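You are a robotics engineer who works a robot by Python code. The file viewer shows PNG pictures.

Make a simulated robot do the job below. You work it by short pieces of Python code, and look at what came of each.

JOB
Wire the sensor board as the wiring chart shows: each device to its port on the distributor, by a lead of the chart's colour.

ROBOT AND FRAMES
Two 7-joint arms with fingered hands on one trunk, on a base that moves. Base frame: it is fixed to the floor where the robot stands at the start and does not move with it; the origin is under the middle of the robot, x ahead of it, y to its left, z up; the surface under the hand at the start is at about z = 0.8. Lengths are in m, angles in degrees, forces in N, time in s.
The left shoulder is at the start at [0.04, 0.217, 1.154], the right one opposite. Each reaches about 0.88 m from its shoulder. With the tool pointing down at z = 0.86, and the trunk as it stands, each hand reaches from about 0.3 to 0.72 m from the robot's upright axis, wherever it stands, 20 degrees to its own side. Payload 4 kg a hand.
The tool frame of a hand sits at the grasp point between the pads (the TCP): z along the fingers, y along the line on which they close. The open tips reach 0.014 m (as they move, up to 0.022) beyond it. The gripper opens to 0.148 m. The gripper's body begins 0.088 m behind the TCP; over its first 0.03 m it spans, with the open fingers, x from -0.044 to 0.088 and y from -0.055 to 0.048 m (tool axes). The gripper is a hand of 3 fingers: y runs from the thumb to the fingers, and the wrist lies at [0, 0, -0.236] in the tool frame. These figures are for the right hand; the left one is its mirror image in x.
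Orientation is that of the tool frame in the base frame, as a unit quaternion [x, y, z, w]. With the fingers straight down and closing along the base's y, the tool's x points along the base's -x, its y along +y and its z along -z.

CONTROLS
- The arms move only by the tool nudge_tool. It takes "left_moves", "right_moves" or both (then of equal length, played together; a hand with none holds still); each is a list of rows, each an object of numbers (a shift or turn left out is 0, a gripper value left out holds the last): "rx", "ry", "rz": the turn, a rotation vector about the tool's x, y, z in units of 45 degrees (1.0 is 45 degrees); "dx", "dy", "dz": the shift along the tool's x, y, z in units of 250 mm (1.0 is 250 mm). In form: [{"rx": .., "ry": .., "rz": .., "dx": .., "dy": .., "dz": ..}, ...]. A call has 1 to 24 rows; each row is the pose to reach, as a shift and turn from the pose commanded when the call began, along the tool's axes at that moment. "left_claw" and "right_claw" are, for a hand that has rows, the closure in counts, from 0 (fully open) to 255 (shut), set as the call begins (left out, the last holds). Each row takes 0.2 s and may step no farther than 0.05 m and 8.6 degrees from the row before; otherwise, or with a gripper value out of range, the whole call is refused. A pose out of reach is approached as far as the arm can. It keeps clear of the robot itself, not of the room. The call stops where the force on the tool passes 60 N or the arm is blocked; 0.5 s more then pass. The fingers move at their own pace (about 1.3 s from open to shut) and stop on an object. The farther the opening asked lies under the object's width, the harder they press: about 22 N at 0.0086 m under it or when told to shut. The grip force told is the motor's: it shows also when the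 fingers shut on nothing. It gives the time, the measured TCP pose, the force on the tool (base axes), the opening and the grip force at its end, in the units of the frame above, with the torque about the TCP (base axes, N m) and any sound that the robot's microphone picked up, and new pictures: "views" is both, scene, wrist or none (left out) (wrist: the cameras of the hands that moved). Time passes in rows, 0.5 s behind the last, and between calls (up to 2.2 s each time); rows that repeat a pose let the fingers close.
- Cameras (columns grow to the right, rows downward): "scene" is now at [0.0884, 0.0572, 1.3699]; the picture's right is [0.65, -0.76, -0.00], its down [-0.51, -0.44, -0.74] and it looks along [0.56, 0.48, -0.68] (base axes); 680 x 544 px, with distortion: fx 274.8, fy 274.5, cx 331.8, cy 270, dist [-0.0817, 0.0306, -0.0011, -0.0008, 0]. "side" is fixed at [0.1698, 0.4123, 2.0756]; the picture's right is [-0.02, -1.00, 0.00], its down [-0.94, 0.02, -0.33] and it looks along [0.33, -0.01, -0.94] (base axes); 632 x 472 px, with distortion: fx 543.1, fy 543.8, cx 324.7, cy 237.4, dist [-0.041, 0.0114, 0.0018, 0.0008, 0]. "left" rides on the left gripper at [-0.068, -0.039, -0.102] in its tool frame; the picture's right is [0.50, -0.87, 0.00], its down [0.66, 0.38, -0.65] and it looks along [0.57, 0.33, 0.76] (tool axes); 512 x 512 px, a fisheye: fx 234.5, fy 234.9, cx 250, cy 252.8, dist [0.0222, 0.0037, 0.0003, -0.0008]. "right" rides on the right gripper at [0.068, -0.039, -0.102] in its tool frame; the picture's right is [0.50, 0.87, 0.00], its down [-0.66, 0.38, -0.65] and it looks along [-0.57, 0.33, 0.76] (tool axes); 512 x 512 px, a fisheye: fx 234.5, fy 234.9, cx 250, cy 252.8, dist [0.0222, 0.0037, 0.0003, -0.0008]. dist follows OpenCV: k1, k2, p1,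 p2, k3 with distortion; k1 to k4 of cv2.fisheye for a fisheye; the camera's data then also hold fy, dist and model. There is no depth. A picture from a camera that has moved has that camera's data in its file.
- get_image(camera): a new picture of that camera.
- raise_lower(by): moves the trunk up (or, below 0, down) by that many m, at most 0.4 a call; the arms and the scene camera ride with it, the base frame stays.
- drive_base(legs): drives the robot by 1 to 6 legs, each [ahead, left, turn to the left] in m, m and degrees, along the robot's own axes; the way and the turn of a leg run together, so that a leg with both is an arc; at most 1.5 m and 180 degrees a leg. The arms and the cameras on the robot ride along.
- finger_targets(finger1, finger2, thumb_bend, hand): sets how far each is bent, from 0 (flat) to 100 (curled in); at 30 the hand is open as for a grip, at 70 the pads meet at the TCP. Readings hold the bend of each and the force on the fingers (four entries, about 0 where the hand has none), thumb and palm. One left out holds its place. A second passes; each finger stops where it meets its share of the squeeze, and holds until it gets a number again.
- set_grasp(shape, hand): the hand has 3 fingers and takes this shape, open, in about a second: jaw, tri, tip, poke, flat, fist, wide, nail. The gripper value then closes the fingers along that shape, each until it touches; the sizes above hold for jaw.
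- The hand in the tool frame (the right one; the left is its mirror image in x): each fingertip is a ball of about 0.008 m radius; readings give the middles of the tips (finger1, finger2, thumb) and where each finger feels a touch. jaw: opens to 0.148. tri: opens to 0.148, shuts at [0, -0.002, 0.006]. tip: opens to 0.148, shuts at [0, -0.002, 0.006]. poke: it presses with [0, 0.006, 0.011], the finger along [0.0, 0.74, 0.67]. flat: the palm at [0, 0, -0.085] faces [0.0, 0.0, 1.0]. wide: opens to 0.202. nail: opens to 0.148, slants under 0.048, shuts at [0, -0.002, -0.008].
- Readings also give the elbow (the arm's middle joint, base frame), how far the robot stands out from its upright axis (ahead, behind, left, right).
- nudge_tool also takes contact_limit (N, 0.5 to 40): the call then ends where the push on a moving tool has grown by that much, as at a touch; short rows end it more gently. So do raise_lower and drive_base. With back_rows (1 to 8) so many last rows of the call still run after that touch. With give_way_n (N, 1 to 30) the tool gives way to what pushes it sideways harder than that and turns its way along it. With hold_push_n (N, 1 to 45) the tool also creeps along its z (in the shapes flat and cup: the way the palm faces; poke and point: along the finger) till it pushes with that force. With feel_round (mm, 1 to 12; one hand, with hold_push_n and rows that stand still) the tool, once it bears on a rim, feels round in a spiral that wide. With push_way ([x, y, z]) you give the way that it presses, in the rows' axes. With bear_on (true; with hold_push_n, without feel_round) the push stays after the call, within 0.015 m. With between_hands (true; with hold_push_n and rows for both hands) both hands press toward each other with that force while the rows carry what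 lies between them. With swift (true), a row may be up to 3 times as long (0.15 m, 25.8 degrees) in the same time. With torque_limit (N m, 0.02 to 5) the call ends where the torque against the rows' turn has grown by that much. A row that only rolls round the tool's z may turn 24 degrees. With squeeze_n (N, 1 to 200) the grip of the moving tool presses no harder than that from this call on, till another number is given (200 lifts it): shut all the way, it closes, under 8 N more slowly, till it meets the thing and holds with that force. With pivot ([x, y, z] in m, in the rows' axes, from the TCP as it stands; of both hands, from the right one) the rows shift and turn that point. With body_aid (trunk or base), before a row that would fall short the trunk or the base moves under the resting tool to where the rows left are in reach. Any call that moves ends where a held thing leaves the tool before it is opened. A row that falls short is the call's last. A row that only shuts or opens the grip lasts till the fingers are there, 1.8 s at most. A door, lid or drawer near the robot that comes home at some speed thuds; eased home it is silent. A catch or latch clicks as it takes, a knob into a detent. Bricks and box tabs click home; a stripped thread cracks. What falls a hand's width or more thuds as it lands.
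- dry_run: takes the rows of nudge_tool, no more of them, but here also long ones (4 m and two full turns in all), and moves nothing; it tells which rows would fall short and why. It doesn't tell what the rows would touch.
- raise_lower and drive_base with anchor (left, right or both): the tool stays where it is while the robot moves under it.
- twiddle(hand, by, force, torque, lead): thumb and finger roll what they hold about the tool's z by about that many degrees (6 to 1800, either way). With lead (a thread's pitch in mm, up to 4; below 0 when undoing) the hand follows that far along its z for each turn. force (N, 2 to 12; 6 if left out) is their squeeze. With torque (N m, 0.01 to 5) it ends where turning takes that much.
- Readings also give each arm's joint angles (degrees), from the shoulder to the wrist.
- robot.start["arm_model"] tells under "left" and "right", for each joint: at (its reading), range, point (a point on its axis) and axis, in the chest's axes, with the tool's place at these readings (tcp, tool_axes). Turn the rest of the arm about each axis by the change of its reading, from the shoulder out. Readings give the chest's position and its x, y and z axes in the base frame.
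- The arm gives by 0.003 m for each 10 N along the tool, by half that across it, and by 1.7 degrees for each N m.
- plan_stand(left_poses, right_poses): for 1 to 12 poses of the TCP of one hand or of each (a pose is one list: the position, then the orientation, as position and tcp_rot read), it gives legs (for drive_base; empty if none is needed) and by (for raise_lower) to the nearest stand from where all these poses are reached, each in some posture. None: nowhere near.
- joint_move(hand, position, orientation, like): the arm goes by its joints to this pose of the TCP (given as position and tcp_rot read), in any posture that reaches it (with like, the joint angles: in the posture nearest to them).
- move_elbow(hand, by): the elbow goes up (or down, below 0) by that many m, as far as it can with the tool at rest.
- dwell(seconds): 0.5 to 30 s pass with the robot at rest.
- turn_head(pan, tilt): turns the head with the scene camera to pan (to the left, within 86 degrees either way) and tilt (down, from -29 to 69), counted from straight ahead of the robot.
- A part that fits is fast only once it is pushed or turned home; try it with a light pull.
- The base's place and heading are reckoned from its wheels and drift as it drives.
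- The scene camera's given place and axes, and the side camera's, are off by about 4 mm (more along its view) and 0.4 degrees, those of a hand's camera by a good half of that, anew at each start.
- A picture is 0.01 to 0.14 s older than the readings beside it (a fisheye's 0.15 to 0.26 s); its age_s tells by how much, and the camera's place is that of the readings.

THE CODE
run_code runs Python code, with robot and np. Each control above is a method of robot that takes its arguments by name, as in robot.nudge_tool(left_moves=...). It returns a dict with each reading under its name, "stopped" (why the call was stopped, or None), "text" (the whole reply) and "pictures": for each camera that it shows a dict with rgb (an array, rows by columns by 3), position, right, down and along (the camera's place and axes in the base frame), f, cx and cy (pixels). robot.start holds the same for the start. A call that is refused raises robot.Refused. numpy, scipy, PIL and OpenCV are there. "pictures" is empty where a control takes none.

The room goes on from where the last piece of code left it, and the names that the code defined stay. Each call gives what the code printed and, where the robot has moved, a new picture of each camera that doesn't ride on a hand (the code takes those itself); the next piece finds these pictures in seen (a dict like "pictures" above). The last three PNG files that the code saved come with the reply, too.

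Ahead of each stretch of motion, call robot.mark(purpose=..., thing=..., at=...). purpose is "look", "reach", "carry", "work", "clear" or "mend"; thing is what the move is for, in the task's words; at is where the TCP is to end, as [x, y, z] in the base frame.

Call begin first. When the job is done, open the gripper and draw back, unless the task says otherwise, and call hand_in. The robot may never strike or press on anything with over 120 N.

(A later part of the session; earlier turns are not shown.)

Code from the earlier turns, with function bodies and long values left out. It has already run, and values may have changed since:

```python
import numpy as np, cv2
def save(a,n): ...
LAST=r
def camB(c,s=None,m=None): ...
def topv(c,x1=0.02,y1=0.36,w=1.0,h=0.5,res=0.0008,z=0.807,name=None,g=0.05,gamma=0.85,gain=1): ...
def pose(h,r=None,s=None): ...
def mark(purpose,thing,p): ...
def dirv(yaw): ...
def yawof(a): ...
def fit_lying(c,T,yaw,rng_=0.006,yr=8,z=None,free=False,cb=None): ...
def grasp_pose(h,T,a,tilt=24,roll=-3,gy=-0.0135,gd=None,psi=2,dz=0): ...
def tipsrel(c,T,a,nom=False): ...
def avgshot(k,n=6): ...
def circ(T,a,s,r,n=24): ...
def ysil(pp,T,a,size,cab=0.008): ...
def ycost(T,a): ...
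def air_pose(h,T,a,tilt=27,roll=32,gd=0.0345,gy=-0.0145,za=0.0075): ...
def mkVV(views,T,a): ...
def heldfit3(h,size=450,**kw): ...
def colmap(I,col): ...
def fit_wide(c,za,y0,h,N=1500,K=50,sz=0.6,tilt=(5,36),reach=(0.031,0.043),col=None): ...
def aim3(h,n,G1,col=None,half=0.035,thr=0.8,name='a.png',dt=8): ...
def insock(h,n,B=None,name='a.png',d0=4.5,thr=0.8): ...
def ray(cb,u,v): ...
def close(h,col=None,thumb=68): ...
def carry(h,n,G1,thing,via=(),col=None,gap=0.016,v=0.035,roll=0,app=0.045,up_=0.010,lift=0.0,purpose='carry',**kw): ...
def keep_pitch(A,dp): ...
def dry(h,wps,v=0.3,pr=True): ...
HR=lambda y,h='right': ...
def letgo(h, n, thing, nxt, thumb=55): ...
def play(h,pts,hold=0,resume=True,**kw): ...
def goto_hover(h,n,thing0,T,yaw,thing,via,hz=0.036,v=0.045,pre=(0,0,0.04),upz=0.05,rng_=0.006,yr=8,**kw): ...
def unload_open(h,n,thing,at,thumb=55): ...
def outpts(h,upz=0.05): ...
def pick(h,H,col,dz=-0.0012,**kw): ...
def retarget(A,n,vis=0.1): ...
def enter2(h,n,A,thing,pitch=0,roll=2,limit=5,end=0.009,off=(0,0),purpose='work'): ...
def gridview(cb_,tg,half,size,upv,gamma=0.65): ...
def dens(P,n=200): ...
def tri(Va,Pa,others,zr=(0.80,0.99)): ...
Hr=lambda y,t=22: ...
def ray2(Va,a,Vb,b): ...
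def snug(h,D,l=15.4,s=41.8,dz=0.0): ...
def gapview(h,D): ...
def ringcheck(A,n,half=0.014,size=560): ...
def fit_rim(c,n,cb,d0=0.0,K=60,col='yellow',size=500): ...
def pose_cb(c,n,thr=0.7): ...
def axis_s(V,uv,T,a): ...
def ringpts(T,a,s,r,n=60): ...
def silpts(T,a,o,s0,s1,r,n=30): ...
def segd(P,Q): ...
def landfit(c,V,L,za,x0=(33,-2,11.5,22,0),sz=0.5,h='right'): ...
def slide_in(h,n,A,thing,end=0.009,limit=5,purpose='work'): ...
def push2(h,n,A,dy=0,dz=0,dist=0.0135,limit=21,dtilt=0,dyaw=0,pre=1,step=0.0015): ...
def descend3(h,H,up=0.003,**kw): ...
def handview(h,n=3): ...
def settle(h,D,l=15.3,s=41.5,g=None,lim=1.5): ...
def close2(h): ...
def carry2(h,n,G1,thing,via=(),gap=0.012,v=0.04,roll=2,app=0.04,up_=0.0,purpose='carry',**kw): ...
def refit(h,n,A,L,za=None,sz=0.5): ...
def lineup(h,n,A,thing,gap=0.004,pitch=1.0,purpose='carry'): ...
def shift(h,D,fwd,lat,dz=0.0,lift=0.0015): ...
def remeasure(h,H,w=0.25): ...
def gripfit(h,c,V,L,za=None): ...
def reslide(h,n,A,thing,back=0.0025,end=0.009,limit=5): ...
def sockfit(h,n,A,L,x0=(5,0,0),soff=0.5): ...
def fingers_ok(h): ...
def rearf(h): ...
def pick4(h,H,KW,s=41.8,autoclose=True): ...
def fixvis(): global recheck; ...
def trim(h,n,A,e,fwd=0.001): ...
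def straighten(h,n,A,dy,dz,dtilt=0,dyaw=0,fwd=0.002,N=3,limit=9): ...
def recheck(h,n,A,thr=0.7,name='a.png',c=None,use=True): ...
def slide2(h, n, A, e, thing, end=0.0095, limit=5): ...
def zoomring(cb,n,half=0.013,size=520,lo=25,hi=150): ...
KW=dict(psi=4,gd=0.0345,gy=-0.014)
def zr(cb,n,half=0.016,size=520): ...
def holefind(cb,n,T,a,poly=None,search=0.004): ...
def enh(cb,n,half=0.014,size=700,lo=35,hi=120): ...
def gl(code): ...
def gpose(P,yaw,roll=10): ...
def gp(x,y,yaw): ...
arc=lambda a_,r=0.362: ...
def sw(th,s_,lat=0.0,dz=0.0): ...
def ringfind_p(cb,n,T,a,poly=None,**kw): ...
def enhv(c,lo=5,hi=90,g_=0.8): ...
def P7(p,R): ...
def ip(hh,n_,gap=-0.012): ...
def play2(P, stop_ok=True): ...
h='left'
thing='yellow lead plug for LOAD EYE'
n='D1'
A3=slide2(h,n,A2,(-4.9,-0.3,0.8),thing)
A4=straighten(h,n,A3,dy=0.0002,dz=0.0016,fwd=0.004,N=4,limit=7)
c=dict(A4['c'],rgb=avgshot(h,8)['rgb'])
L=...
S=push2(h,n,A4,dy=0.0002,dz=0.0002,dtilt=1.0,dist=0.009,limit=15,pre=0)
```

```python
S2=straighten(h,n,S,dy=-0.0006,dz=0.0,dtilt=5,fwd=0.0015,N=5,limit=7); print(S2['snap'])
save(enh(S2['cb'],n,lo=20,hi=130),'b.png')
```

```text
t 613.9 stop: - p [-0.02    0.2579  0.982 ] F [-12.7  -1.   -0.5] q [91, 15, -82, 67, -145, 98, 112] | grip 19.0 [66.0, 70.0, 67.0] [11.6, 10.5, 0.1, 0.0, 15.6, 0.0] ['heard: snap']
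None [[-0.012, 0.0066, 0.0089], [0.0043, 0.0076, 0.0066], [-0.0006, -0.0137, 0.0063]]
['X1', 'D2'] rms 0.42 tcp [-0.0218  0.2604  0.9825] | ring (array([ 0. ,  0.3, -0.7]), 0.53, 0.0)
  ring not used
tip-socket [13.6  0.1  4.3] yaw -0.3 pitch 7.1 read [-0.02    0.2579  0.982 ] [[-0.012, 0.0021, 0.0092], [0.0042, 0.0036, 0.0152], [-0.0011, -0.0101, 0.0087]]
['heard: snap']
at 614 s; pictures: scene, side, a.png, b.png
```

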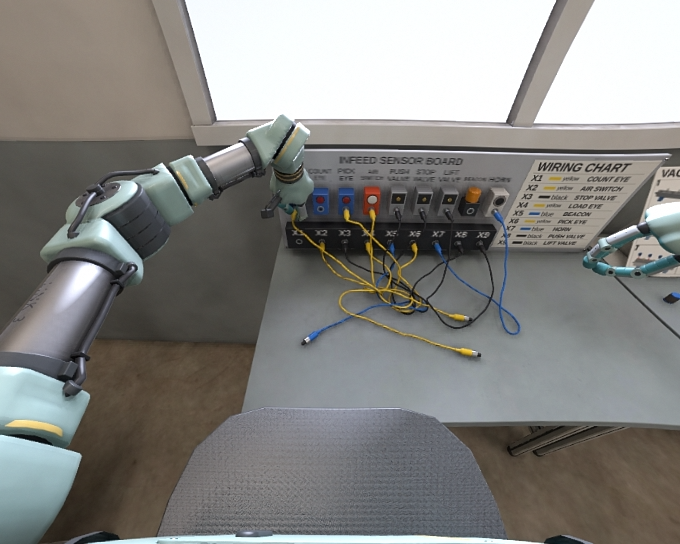

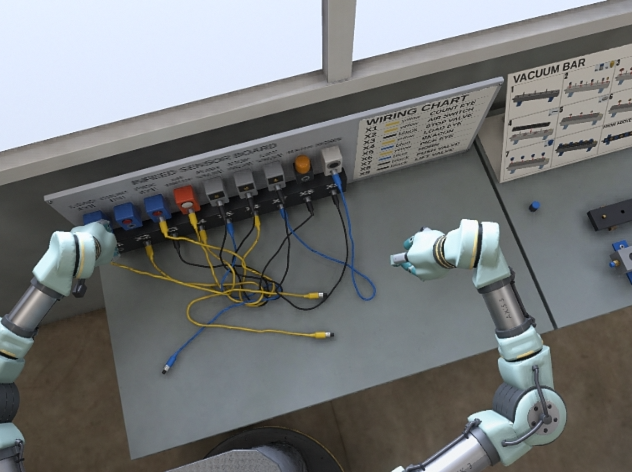

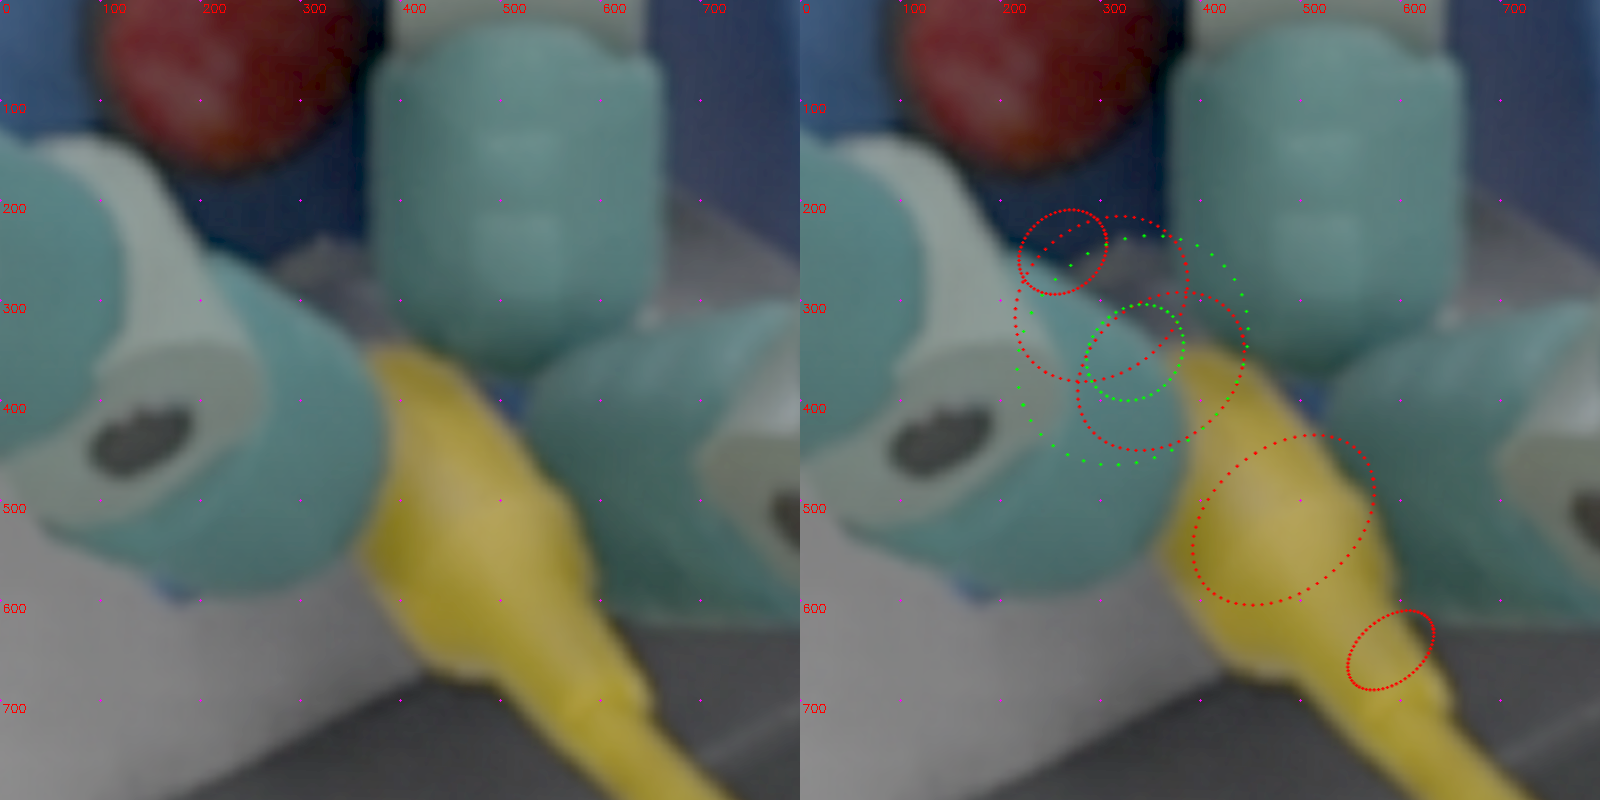

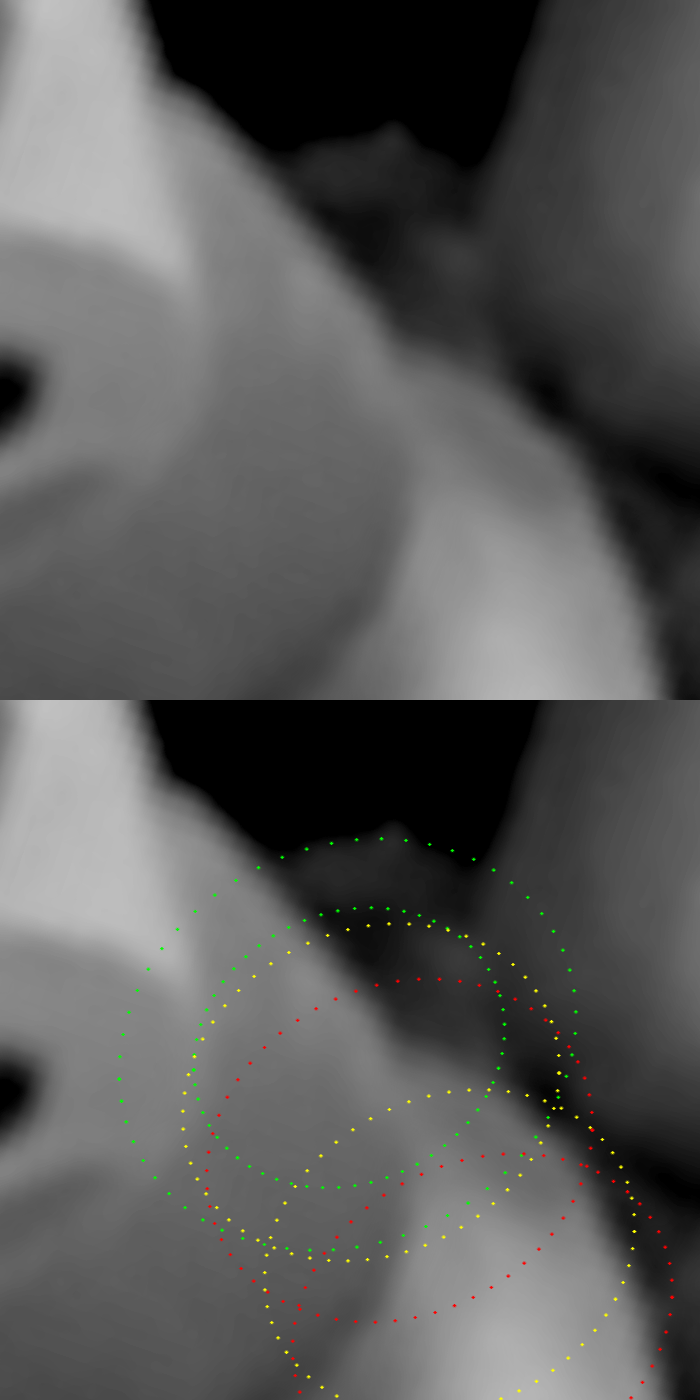

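```python
cs=avgshot('scene',12); cd=avgshot('side',12)
save(topv(cs,0.0,0.33,0.62,0.44,0.0004,g=0.05,z=0.805),'a.png'); save(topv(cd,0.0,0.33,0.62,0.44,0.0004,g=0.05,z=0.805),'b.png')
for t,y in [((-0.23,-0.182),-103),((-0.345,-0.17),-104),((-0.28,-0.12),-103),((-0.26,-0.15),-103)]:
    pg,R_=grasp_pose('left',np.array([*t,0.807]),dirv(y),**KW); print(t)
    dry('left',[(np.array([-0.15,0.25,1.03]),HR(-10,h)),(np.array([-0.28,0.05,0.98]),HR(-70,h)),(pg+[0,0,0.04],R_),(pg,R_)])
```

```text
(-0.23, -0.182)
6 left hand would fall short: row 5, 6 (row 5: joint 2 at its end (1 is at the shoulder); short by 0.015 m and 2.0 degrees; no clear posture reaches the last pose from here; it does with the base 0.1 m ahead and 0.0 to the left; it does with the tool turned by [2.0, -14.0, 6.0] degrees about the base axes; with body_aid the robot looks for a place from which the rows are in reach)
(-0.345, -0.17)
6 every row is in reach
(-0.28, -0.12)
6 every row is in reach
(-0.26, -0.15)
6 every row is in reach
at 614 s; pictures: scene, side, a.png, b.png
```

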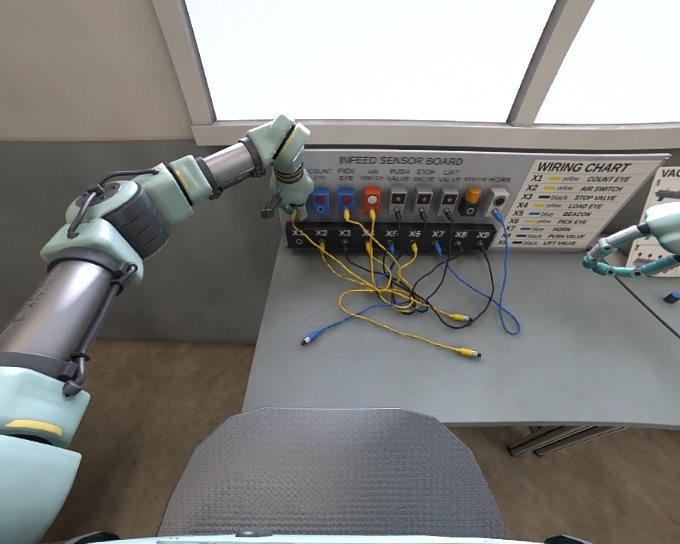

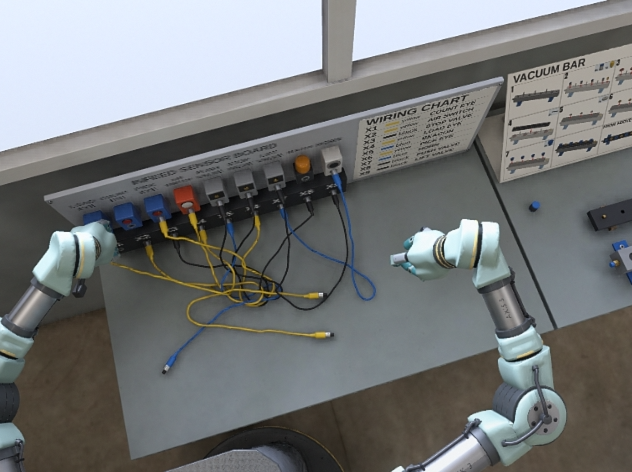

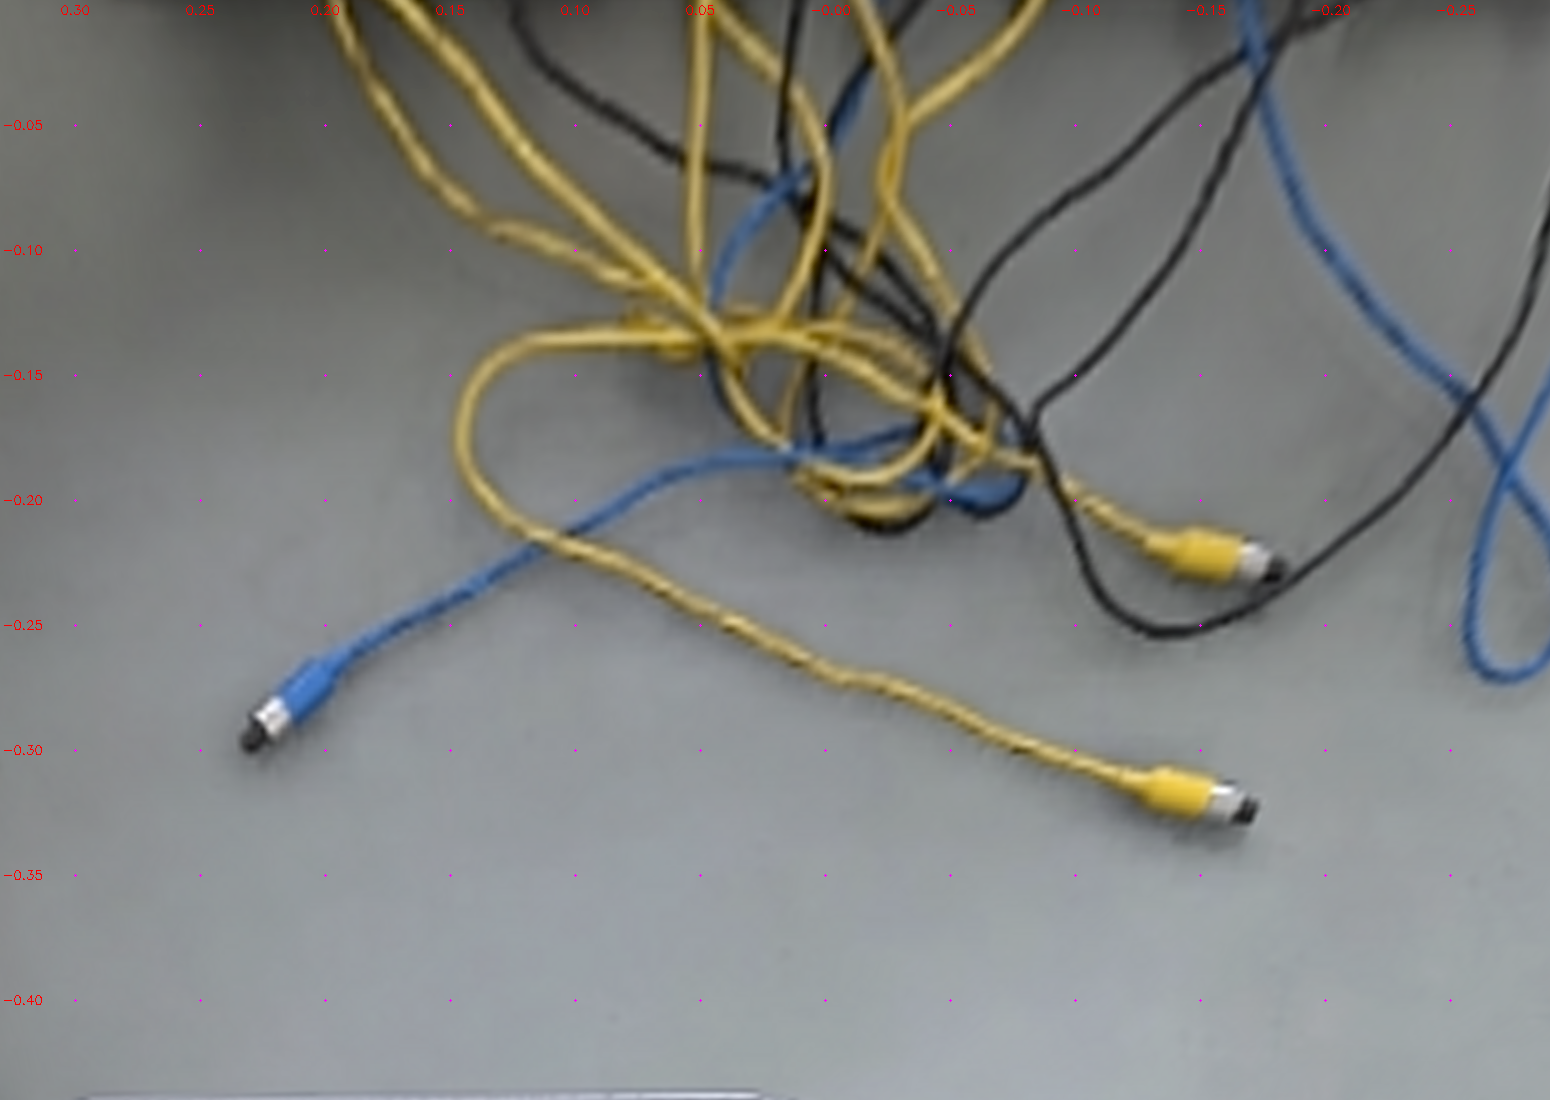

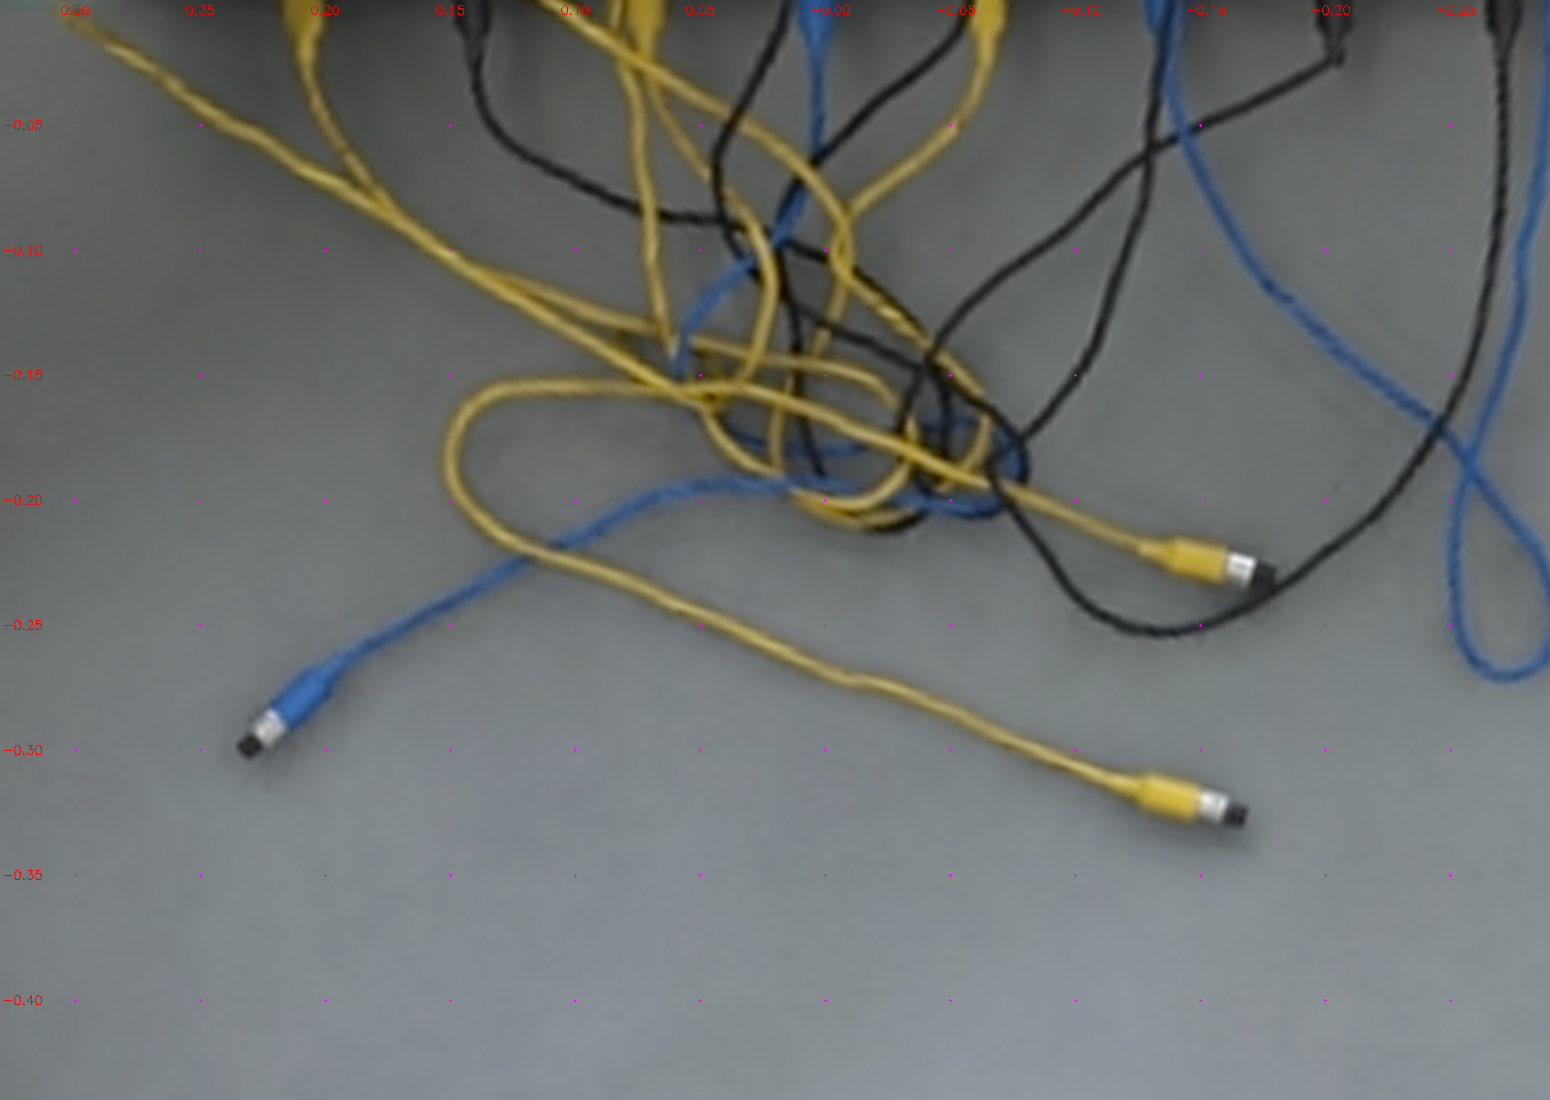

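```python
tg=np.array([-0.20,-0.14,0.83]); Vs=gridview(camB(cs),tg,0.13,700,np.array([0,0,1.])); Vd=gridview(camB(cd),tg,0.13,700,np.array([1.,0,0]))
save(np.hstack([Vs[0],Vd[0]]),'a.png')
T,a,s=fit_lying(cs,np.array([-0.23,-0.182,0.807]),-103,0.008,10); print(T,yawof(a),s); Ta_,ya_=T,yawof(a)
T,a,s=fit_lying(cs,np.array([-0.326,-0.17,0.807]),-103,0.008,10); print(T,yawof(a),s); Tb_,yb_=T,yawof(a)
for y in (-103,-90,-80,-70):
    pg,R_=grasp_pose('right',Ta_,dirv(y),**KW); print(y)
    dry('right',[(np.array([-0.24,-0.25,0.98]),HR(0)),(np.array([-0.23,-0.17,0.92]),HR(-50)),(pg+[0,0,0.04],R_),(pg,R_)])
```

```text
[-0.2301 -0.1814  0.807 ] -103.68194421229917 3.2344896435464716
[-0.3259 -0.1704  0.807 ] -105.39514587388098 3.4185558034261763
-103
7 right hand would fall short: row 5, 6, 7 (row 5: joint 5, 7 at its end (1 is at the shoulder); short by 0.003 m and 2.0 degrees; another posture of the arm reaches the last pose; with body_aid the robot looks for a place from which the rows are in reach)
-90
7 right hand would fall short: row 6, 7 (row 6: joint 5, 7 at its end (1 is at the shoulder); short by 0.031 m and 20.0 degrees; another posture of the arm reaches the last pose; with body_aid the robot looks for a place from which the rows are in reach)
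-80
6 right hand would fall short: row 5, 6 (row 5: joint 5, 7 at its end (1 is at the shoulder); short by 0.024 m and 12.0 degrees; another posture of the arm reaches the last pose; with body_aid the robot looks for a place from which the rows are in reach)
-70
6 right hand would fall short: row 5, 6 (row 5: joint 5, 7 at its end (1 is at the shoulder); short by 0.017 m and 6.0 degrees; another posture of the arm reaches the last pose; with body_aid the robot looks for a place from which the rows are in reach)
at 614 s; pictures: scene, side, a.png
```

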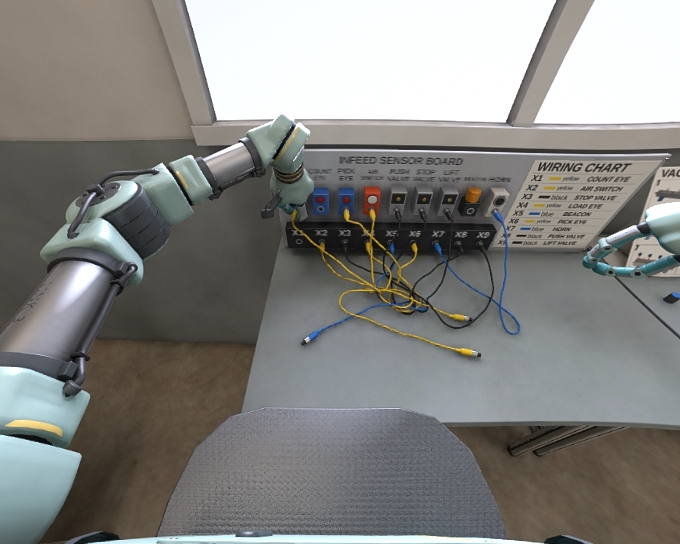

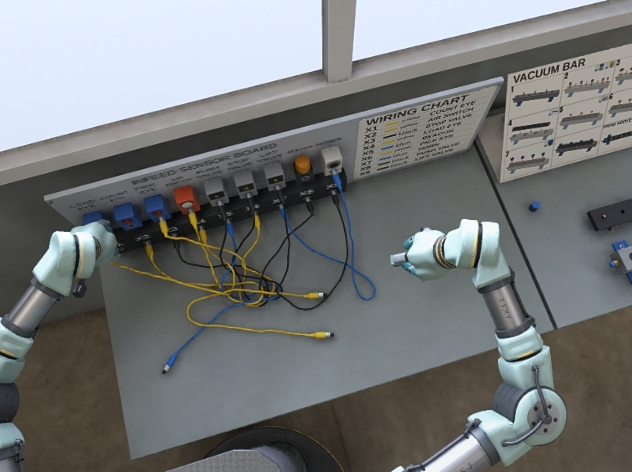

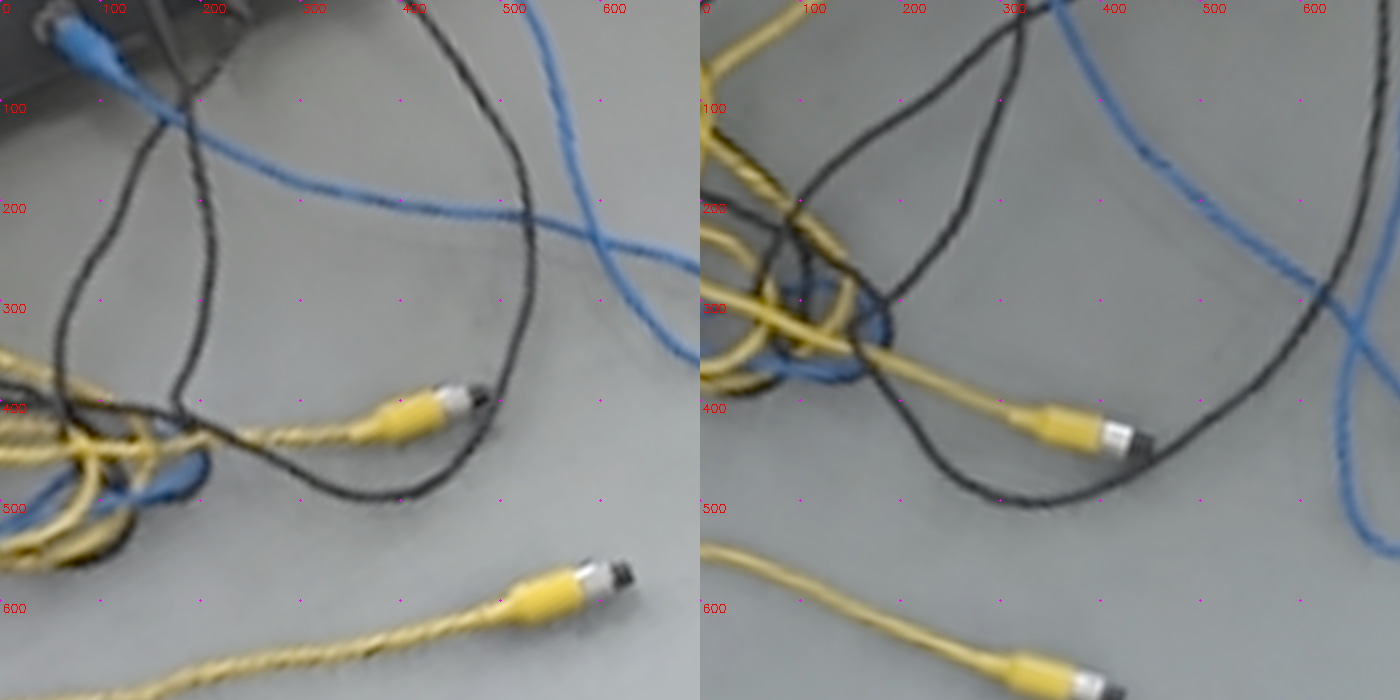

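```python
print('K2'); PK=tri(Vs,[(205,200),(205,320),(180,400),(250,448),(320,487),(400,495),(460,460),(500,385),(530,280)],[(Vd,[(320,40),(290,150),(250,235),(185,305),(152,335),(200,405),(260,478),(330,503),(420,485),(500,435),(580,360),(630,280),(670,150)])])
thing0=thing; thing='yellow lead plug for X1'
H=goto_hover(h,'D1',thing0,Tb_,yb_,thing,via=[((-0.19,0.21,1.02),-25),((-0.29,0.0,0.95),-80)],pre=(0,0.01,0.03),upz=0.04,rng_=0.008,**KW); print(fingers_ok(h),LAST[h+'_fingertips'])
```

```text
K2
[-0.1487 -0.1122  0.8816] [0.6]
[-0.2166 -0.07    0.901 ] [1.3]
[-0.1992 -0.0674  0.8481] [0.2]
[-0.2192 -0.0829  0.8309] [0.3]
[-0.2373 -0.1003  0.8149] [0.2]
[-0.25   -0.1268  0.8042] [1.4]
[-0.2474 -0.1565  0.8012] [0.8]
[-0.2422 -0.178   0.8242] [0.0]
[-0.2544 -0.1769  0.8889] [0.1]
t 614.7 stop: - p [-0.0195  0.2579  0.9825] F [-2.3  1.5 -0.4] q [91, 16, -83, 69, -146, 98, 113] | grip 16.9 [66.0, 70.0, 67.0] [9.4, 9.3, 0.0, 0.0, 15.4, 0.1] []
t 616.1 stop: - p [-0.023   0.2566  0.9827] F [-2.9 -1.6 -0.3] q [91, 16, -82, 69, -146, 98, 113] | grip 1.6 [70.0, 68.0, 54.0] [1.8, 1.5, 0.1, 0.0, 0.1, 0.0] []
t 620.7 stop: - p [-0.3277 -0.133   0.8514] F [ 0.6 -0.6 -0.2] q [77, -17, -90, 70, -119, 78, 52] | grip 0.0 [70.0, 69.0, 54.0] [0.0, 0.0, 0.1, 0.0, 0.0, 0.0] []
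plug [-0.3277 -0.1681  0.8073] yaw -105.0 pitch 0.0 s 3.11 []
True [[-0.0068, 0.0051, 0.0056], [0.0079, 0.0048, 0.005], [-0.0001, -0.0363, 0.0062]]
at 621 s; pictures: scene, side, a.png
```

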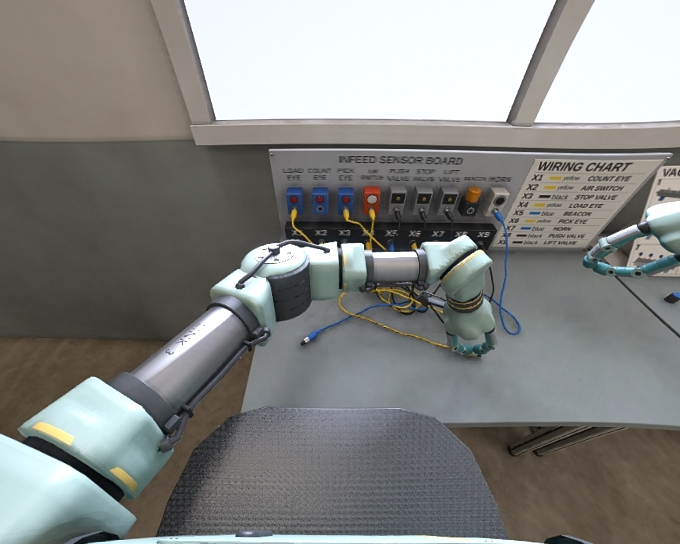

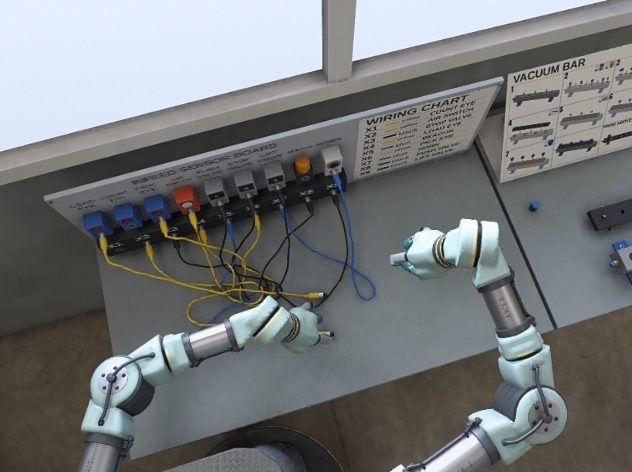

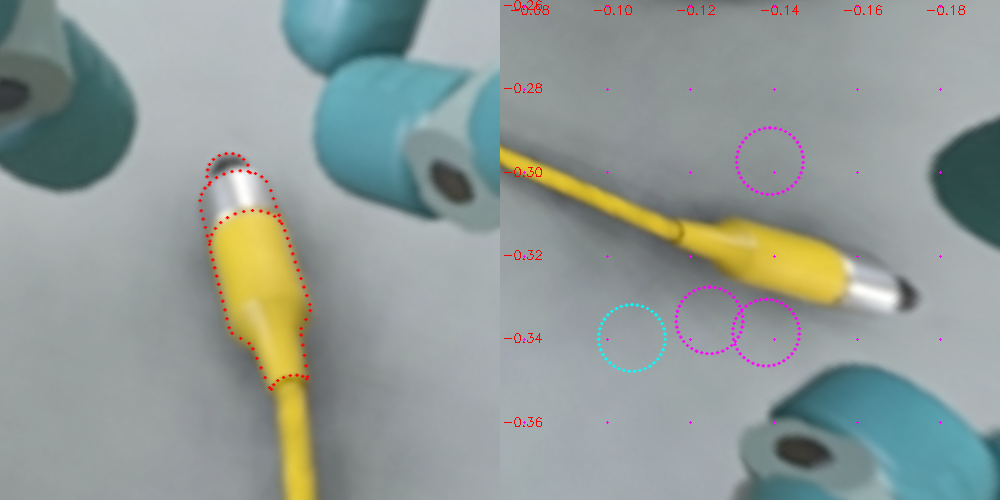

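```python
D,c,V=pick4(h,H,KW,s=41.0,autoclose=False)
```

```text
t 621.9 stop: - p [-0.3321 -0.1316  0.8225] F [ 0.8 -0.1 -0.7] q [74, -18, -92, 70, -121, 76, 54] | grip 0.0 [70.0, 69.0, 54.0] [0.1, 0.1, 0.1, 0.0, 0.1, 0.0] []
plug [-0.327  -0.1693  0.8065] yaw -104.4 s 3.03, axial vs before 0.9 tips s,l,u [[39.3, -18.2, 6.5], [25.4, -17.7, 12.5], [34.9, 22.4, 9.7]]
[[-0.0068, 0.0051, 0.0056], [0.0079, 0.0048, 0.005], [-0.0001, -0.0363, 0.0062]] None
shift [3.3 1.1 0. ] down to 8.3
t 623.5 stop: stopped in row 6 (left hand): the force on the tool changed by as much as w p [-0.3277 -0.1299  0.8161] F [ 0.3 -0.6  1.8] q [74, -18, -92, 69, -121, 76, 53] | grip 1.6 [70.0, 69.0, 54.0] [2.6, 0.0, 0.0, 0.0, 0.1, 0.0] []
plug [-0.3298 -0.1688  0.8072] yaw -109.3 s 2.93, axial vs before 0.8 tips s,l,u [[41.0, -15.7, 0.7], [27.1, -13.9, 6.8], [40.1, 25.2, 3.9]]
[[-0.0057, 0.004, 0.0055], [0.0079, 0.0048, 0.005], [-0.0001, -0.0363, 0.0062]] [[-0.006, 0.0004, 0.0125], None, None]
NOT CLOSED
at 624 s; pictures: scene, side, a.png, b.png
```

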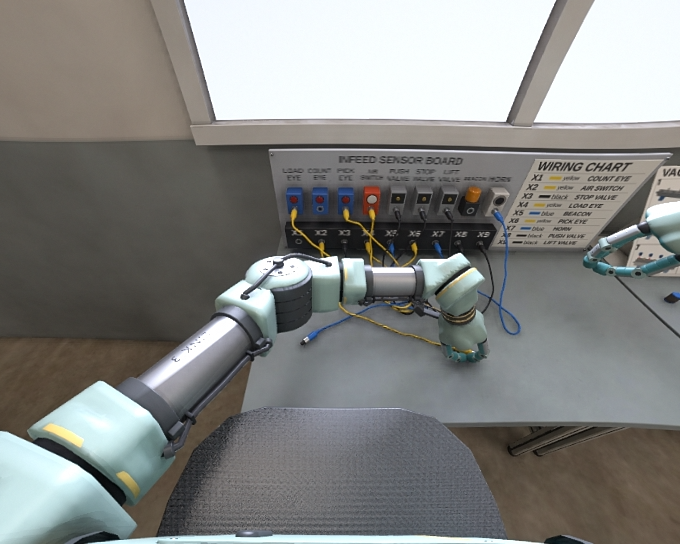

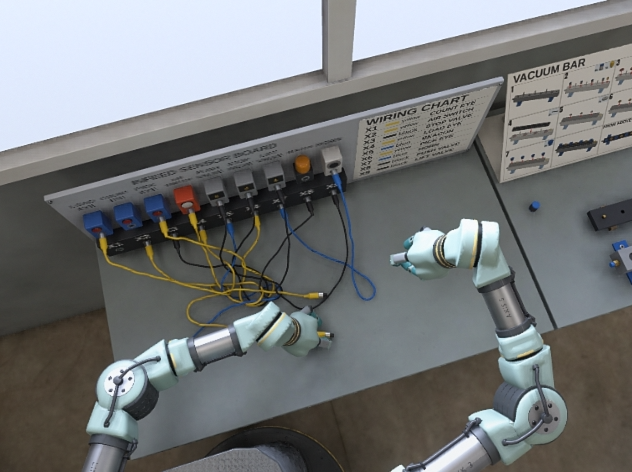

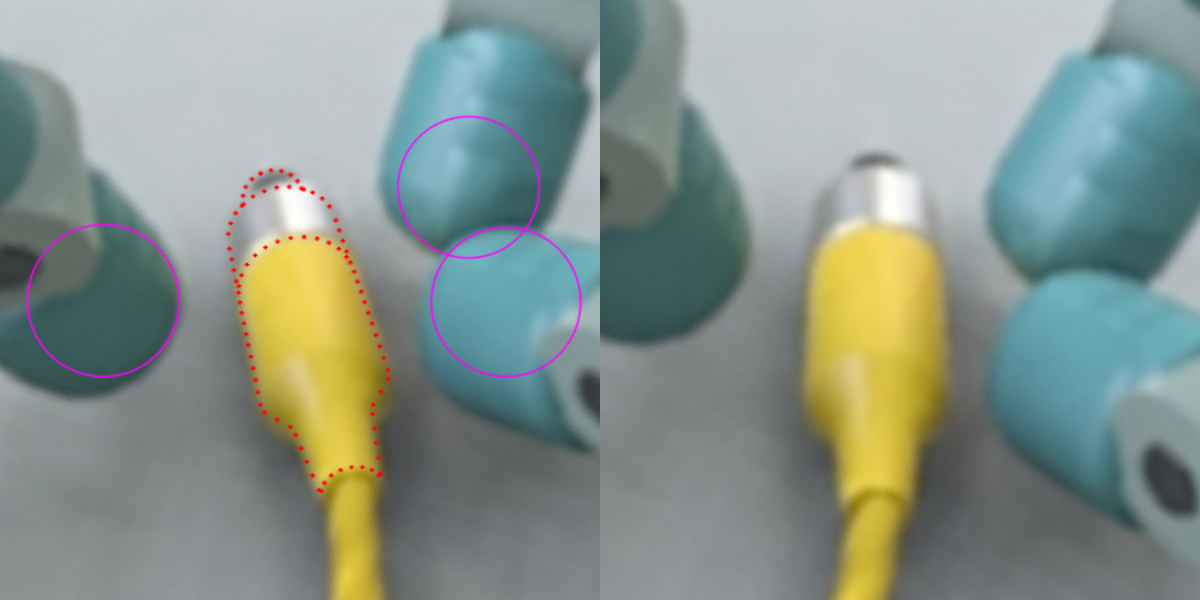

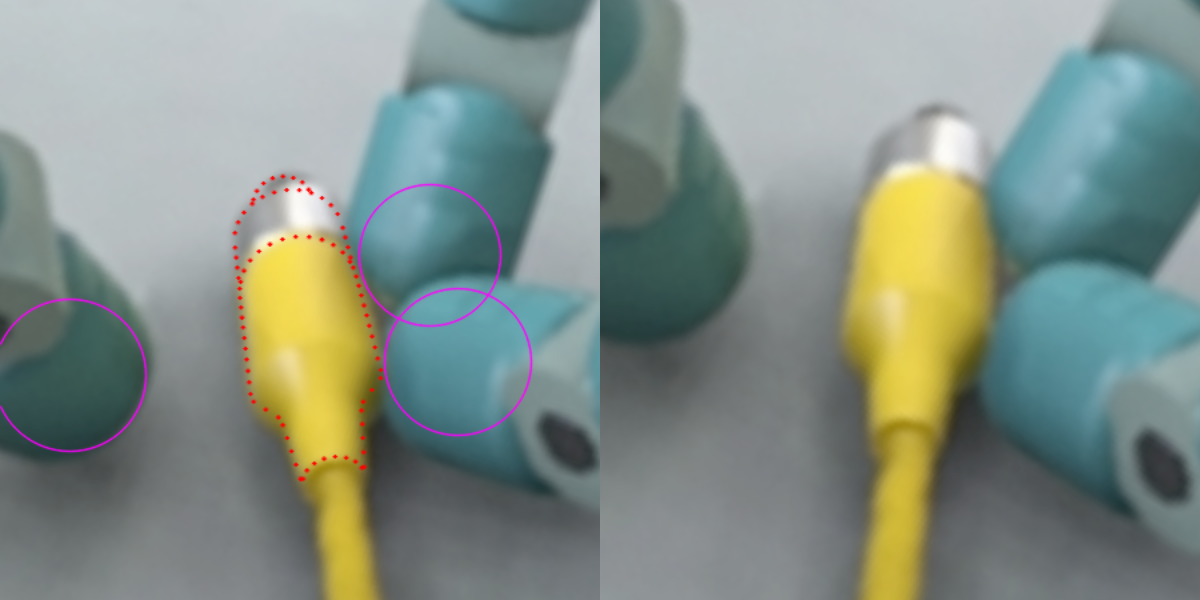

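```python
D=shift(h,D,0.6,-0.2,0.5,lift=0)
t=tipsrel(D['c'],D['T'],D['a'],True); print(t,rearf(h))
if 39.3<t[0][0]<42.8 and 14.3<abs(t[0][1])<16.8 and t[0][2]<2.2 and rearf(h)<1.9: c,V=close2(h)
else: print('not closed')
```

```text
t 624.4 stop: - p [-0.3272 -0.1298  0.8163] F [0.4 0.9 3.2] q [74, -18, -92, 69, -121, 76, 53] | grip 1.7 [69.0, 70.0, 54.0] [2.8, 0.1, 0.0, 0.0, 0.1, 0.1] []
plug [-0.3296 -0.1682  0.8072] yaw -109.0 s 2.96, axial vs before -0.6 tips s,l,u [[40.9, -15.1, 0.9], [27.1, -13.4, 6.9], [39.8, 25.8, 4.1]]
[[-0.008, 0.005, 0.0055], [0.0079, 0.0048, 0.005], [-0.0001, -0.0363, 0.0062]] [[-0.0098, -0.0001, 0.0155], None, None]
[[40.9, -15.1, 0.9], [27.1, -13.4, 6.9], [39.8, 25.8, 4.1]] 2.8
not closed
at 624 s; pictures: scene, side, b.png
```

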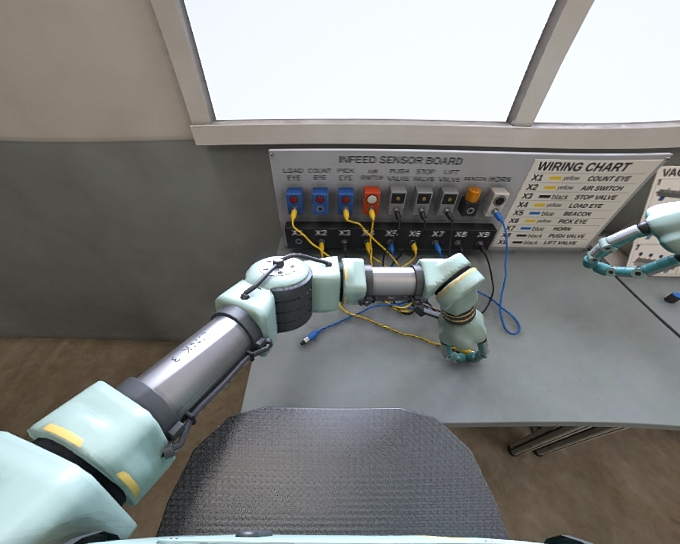

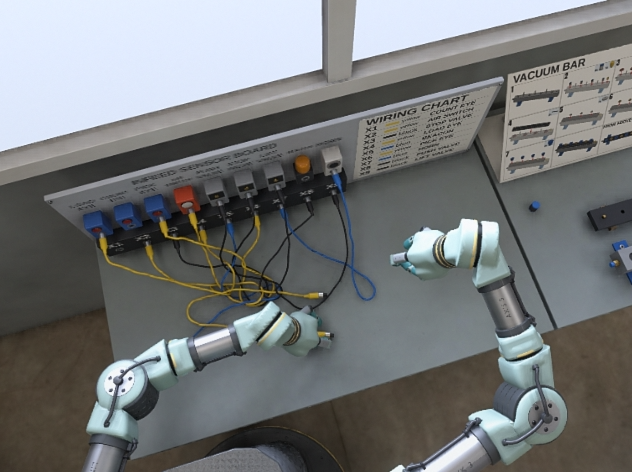

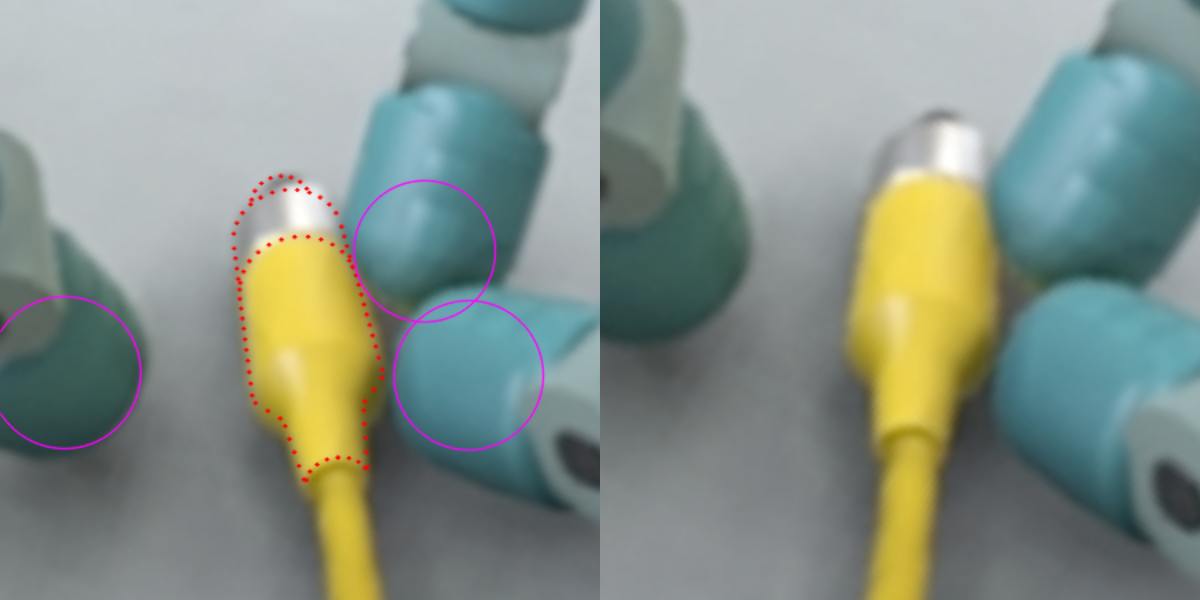

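```python
D=shift(h,D,0.0,0.3,1.1,lift=0)
t=tipsrel(D['c'],D['T'],D['a'],True); print(t,rearf(h))
if 39.3<t[0][0]<42.8 and 14.3<abs(t[0][1])<16.8 and t[0][2]<2.4 and rearf(h)<1.9 and fingers_ok(h): c,V=close2(h)
else: print('not closed')
```

```text
t 625.2 stop: - p [-0.3287 -0.1317  0.8167] F [ 0.6 -0.3  0.2] q [74, -18, -92, 69, -121, 76, 53] | grip 0.0 [70.0, 69.0, 54.0] [0.1, 0.0, 0.0, 0.0, 0.1, 0.0] []
plug [-0.3302 -0.1679  0.8077] yaw -109.4 s 2.93, axial vs before -0.1 tips s,l,u [[41.2, -16.2, 1.9], [27.3, -14.4, 7.9], [40.3, 24.7, 5.1]]
[[-0.0074, 0.0042, 0.0066], [0.0079, 0.0048, 0.005], [-0.0001, -0.0363, 0.0062]] None
[[41.2, -16.2, 1.9], [27.3, -14.4, 7.9], [40.3, 24.7, 5.1]] 0.1
t 626.6 stop: - p [-0.3283 -0.1289  0.8183] F [0.5 0.2 1.1] q [74, -18, -92, 69, -121, 76, 53] | grip 23.9 [68.0, 67.0, 68.0] [15.5, 10.3, 0.1, 0.0, 21.5, 0.0] []
[[-0.0072, 0.0084, 0.0087], [0.0081, 0.0087, 0.0082], [-0.0008, -0.0131, 0.0069]] [[-0.0073, 0.0044, 0.0094], [0.0079, 0.0056, 0.0141], [-0.0009, -0.0102, 0.0081]] tz 0.0105
at 627 s; pictures: scene, side, b.png, a.png
```

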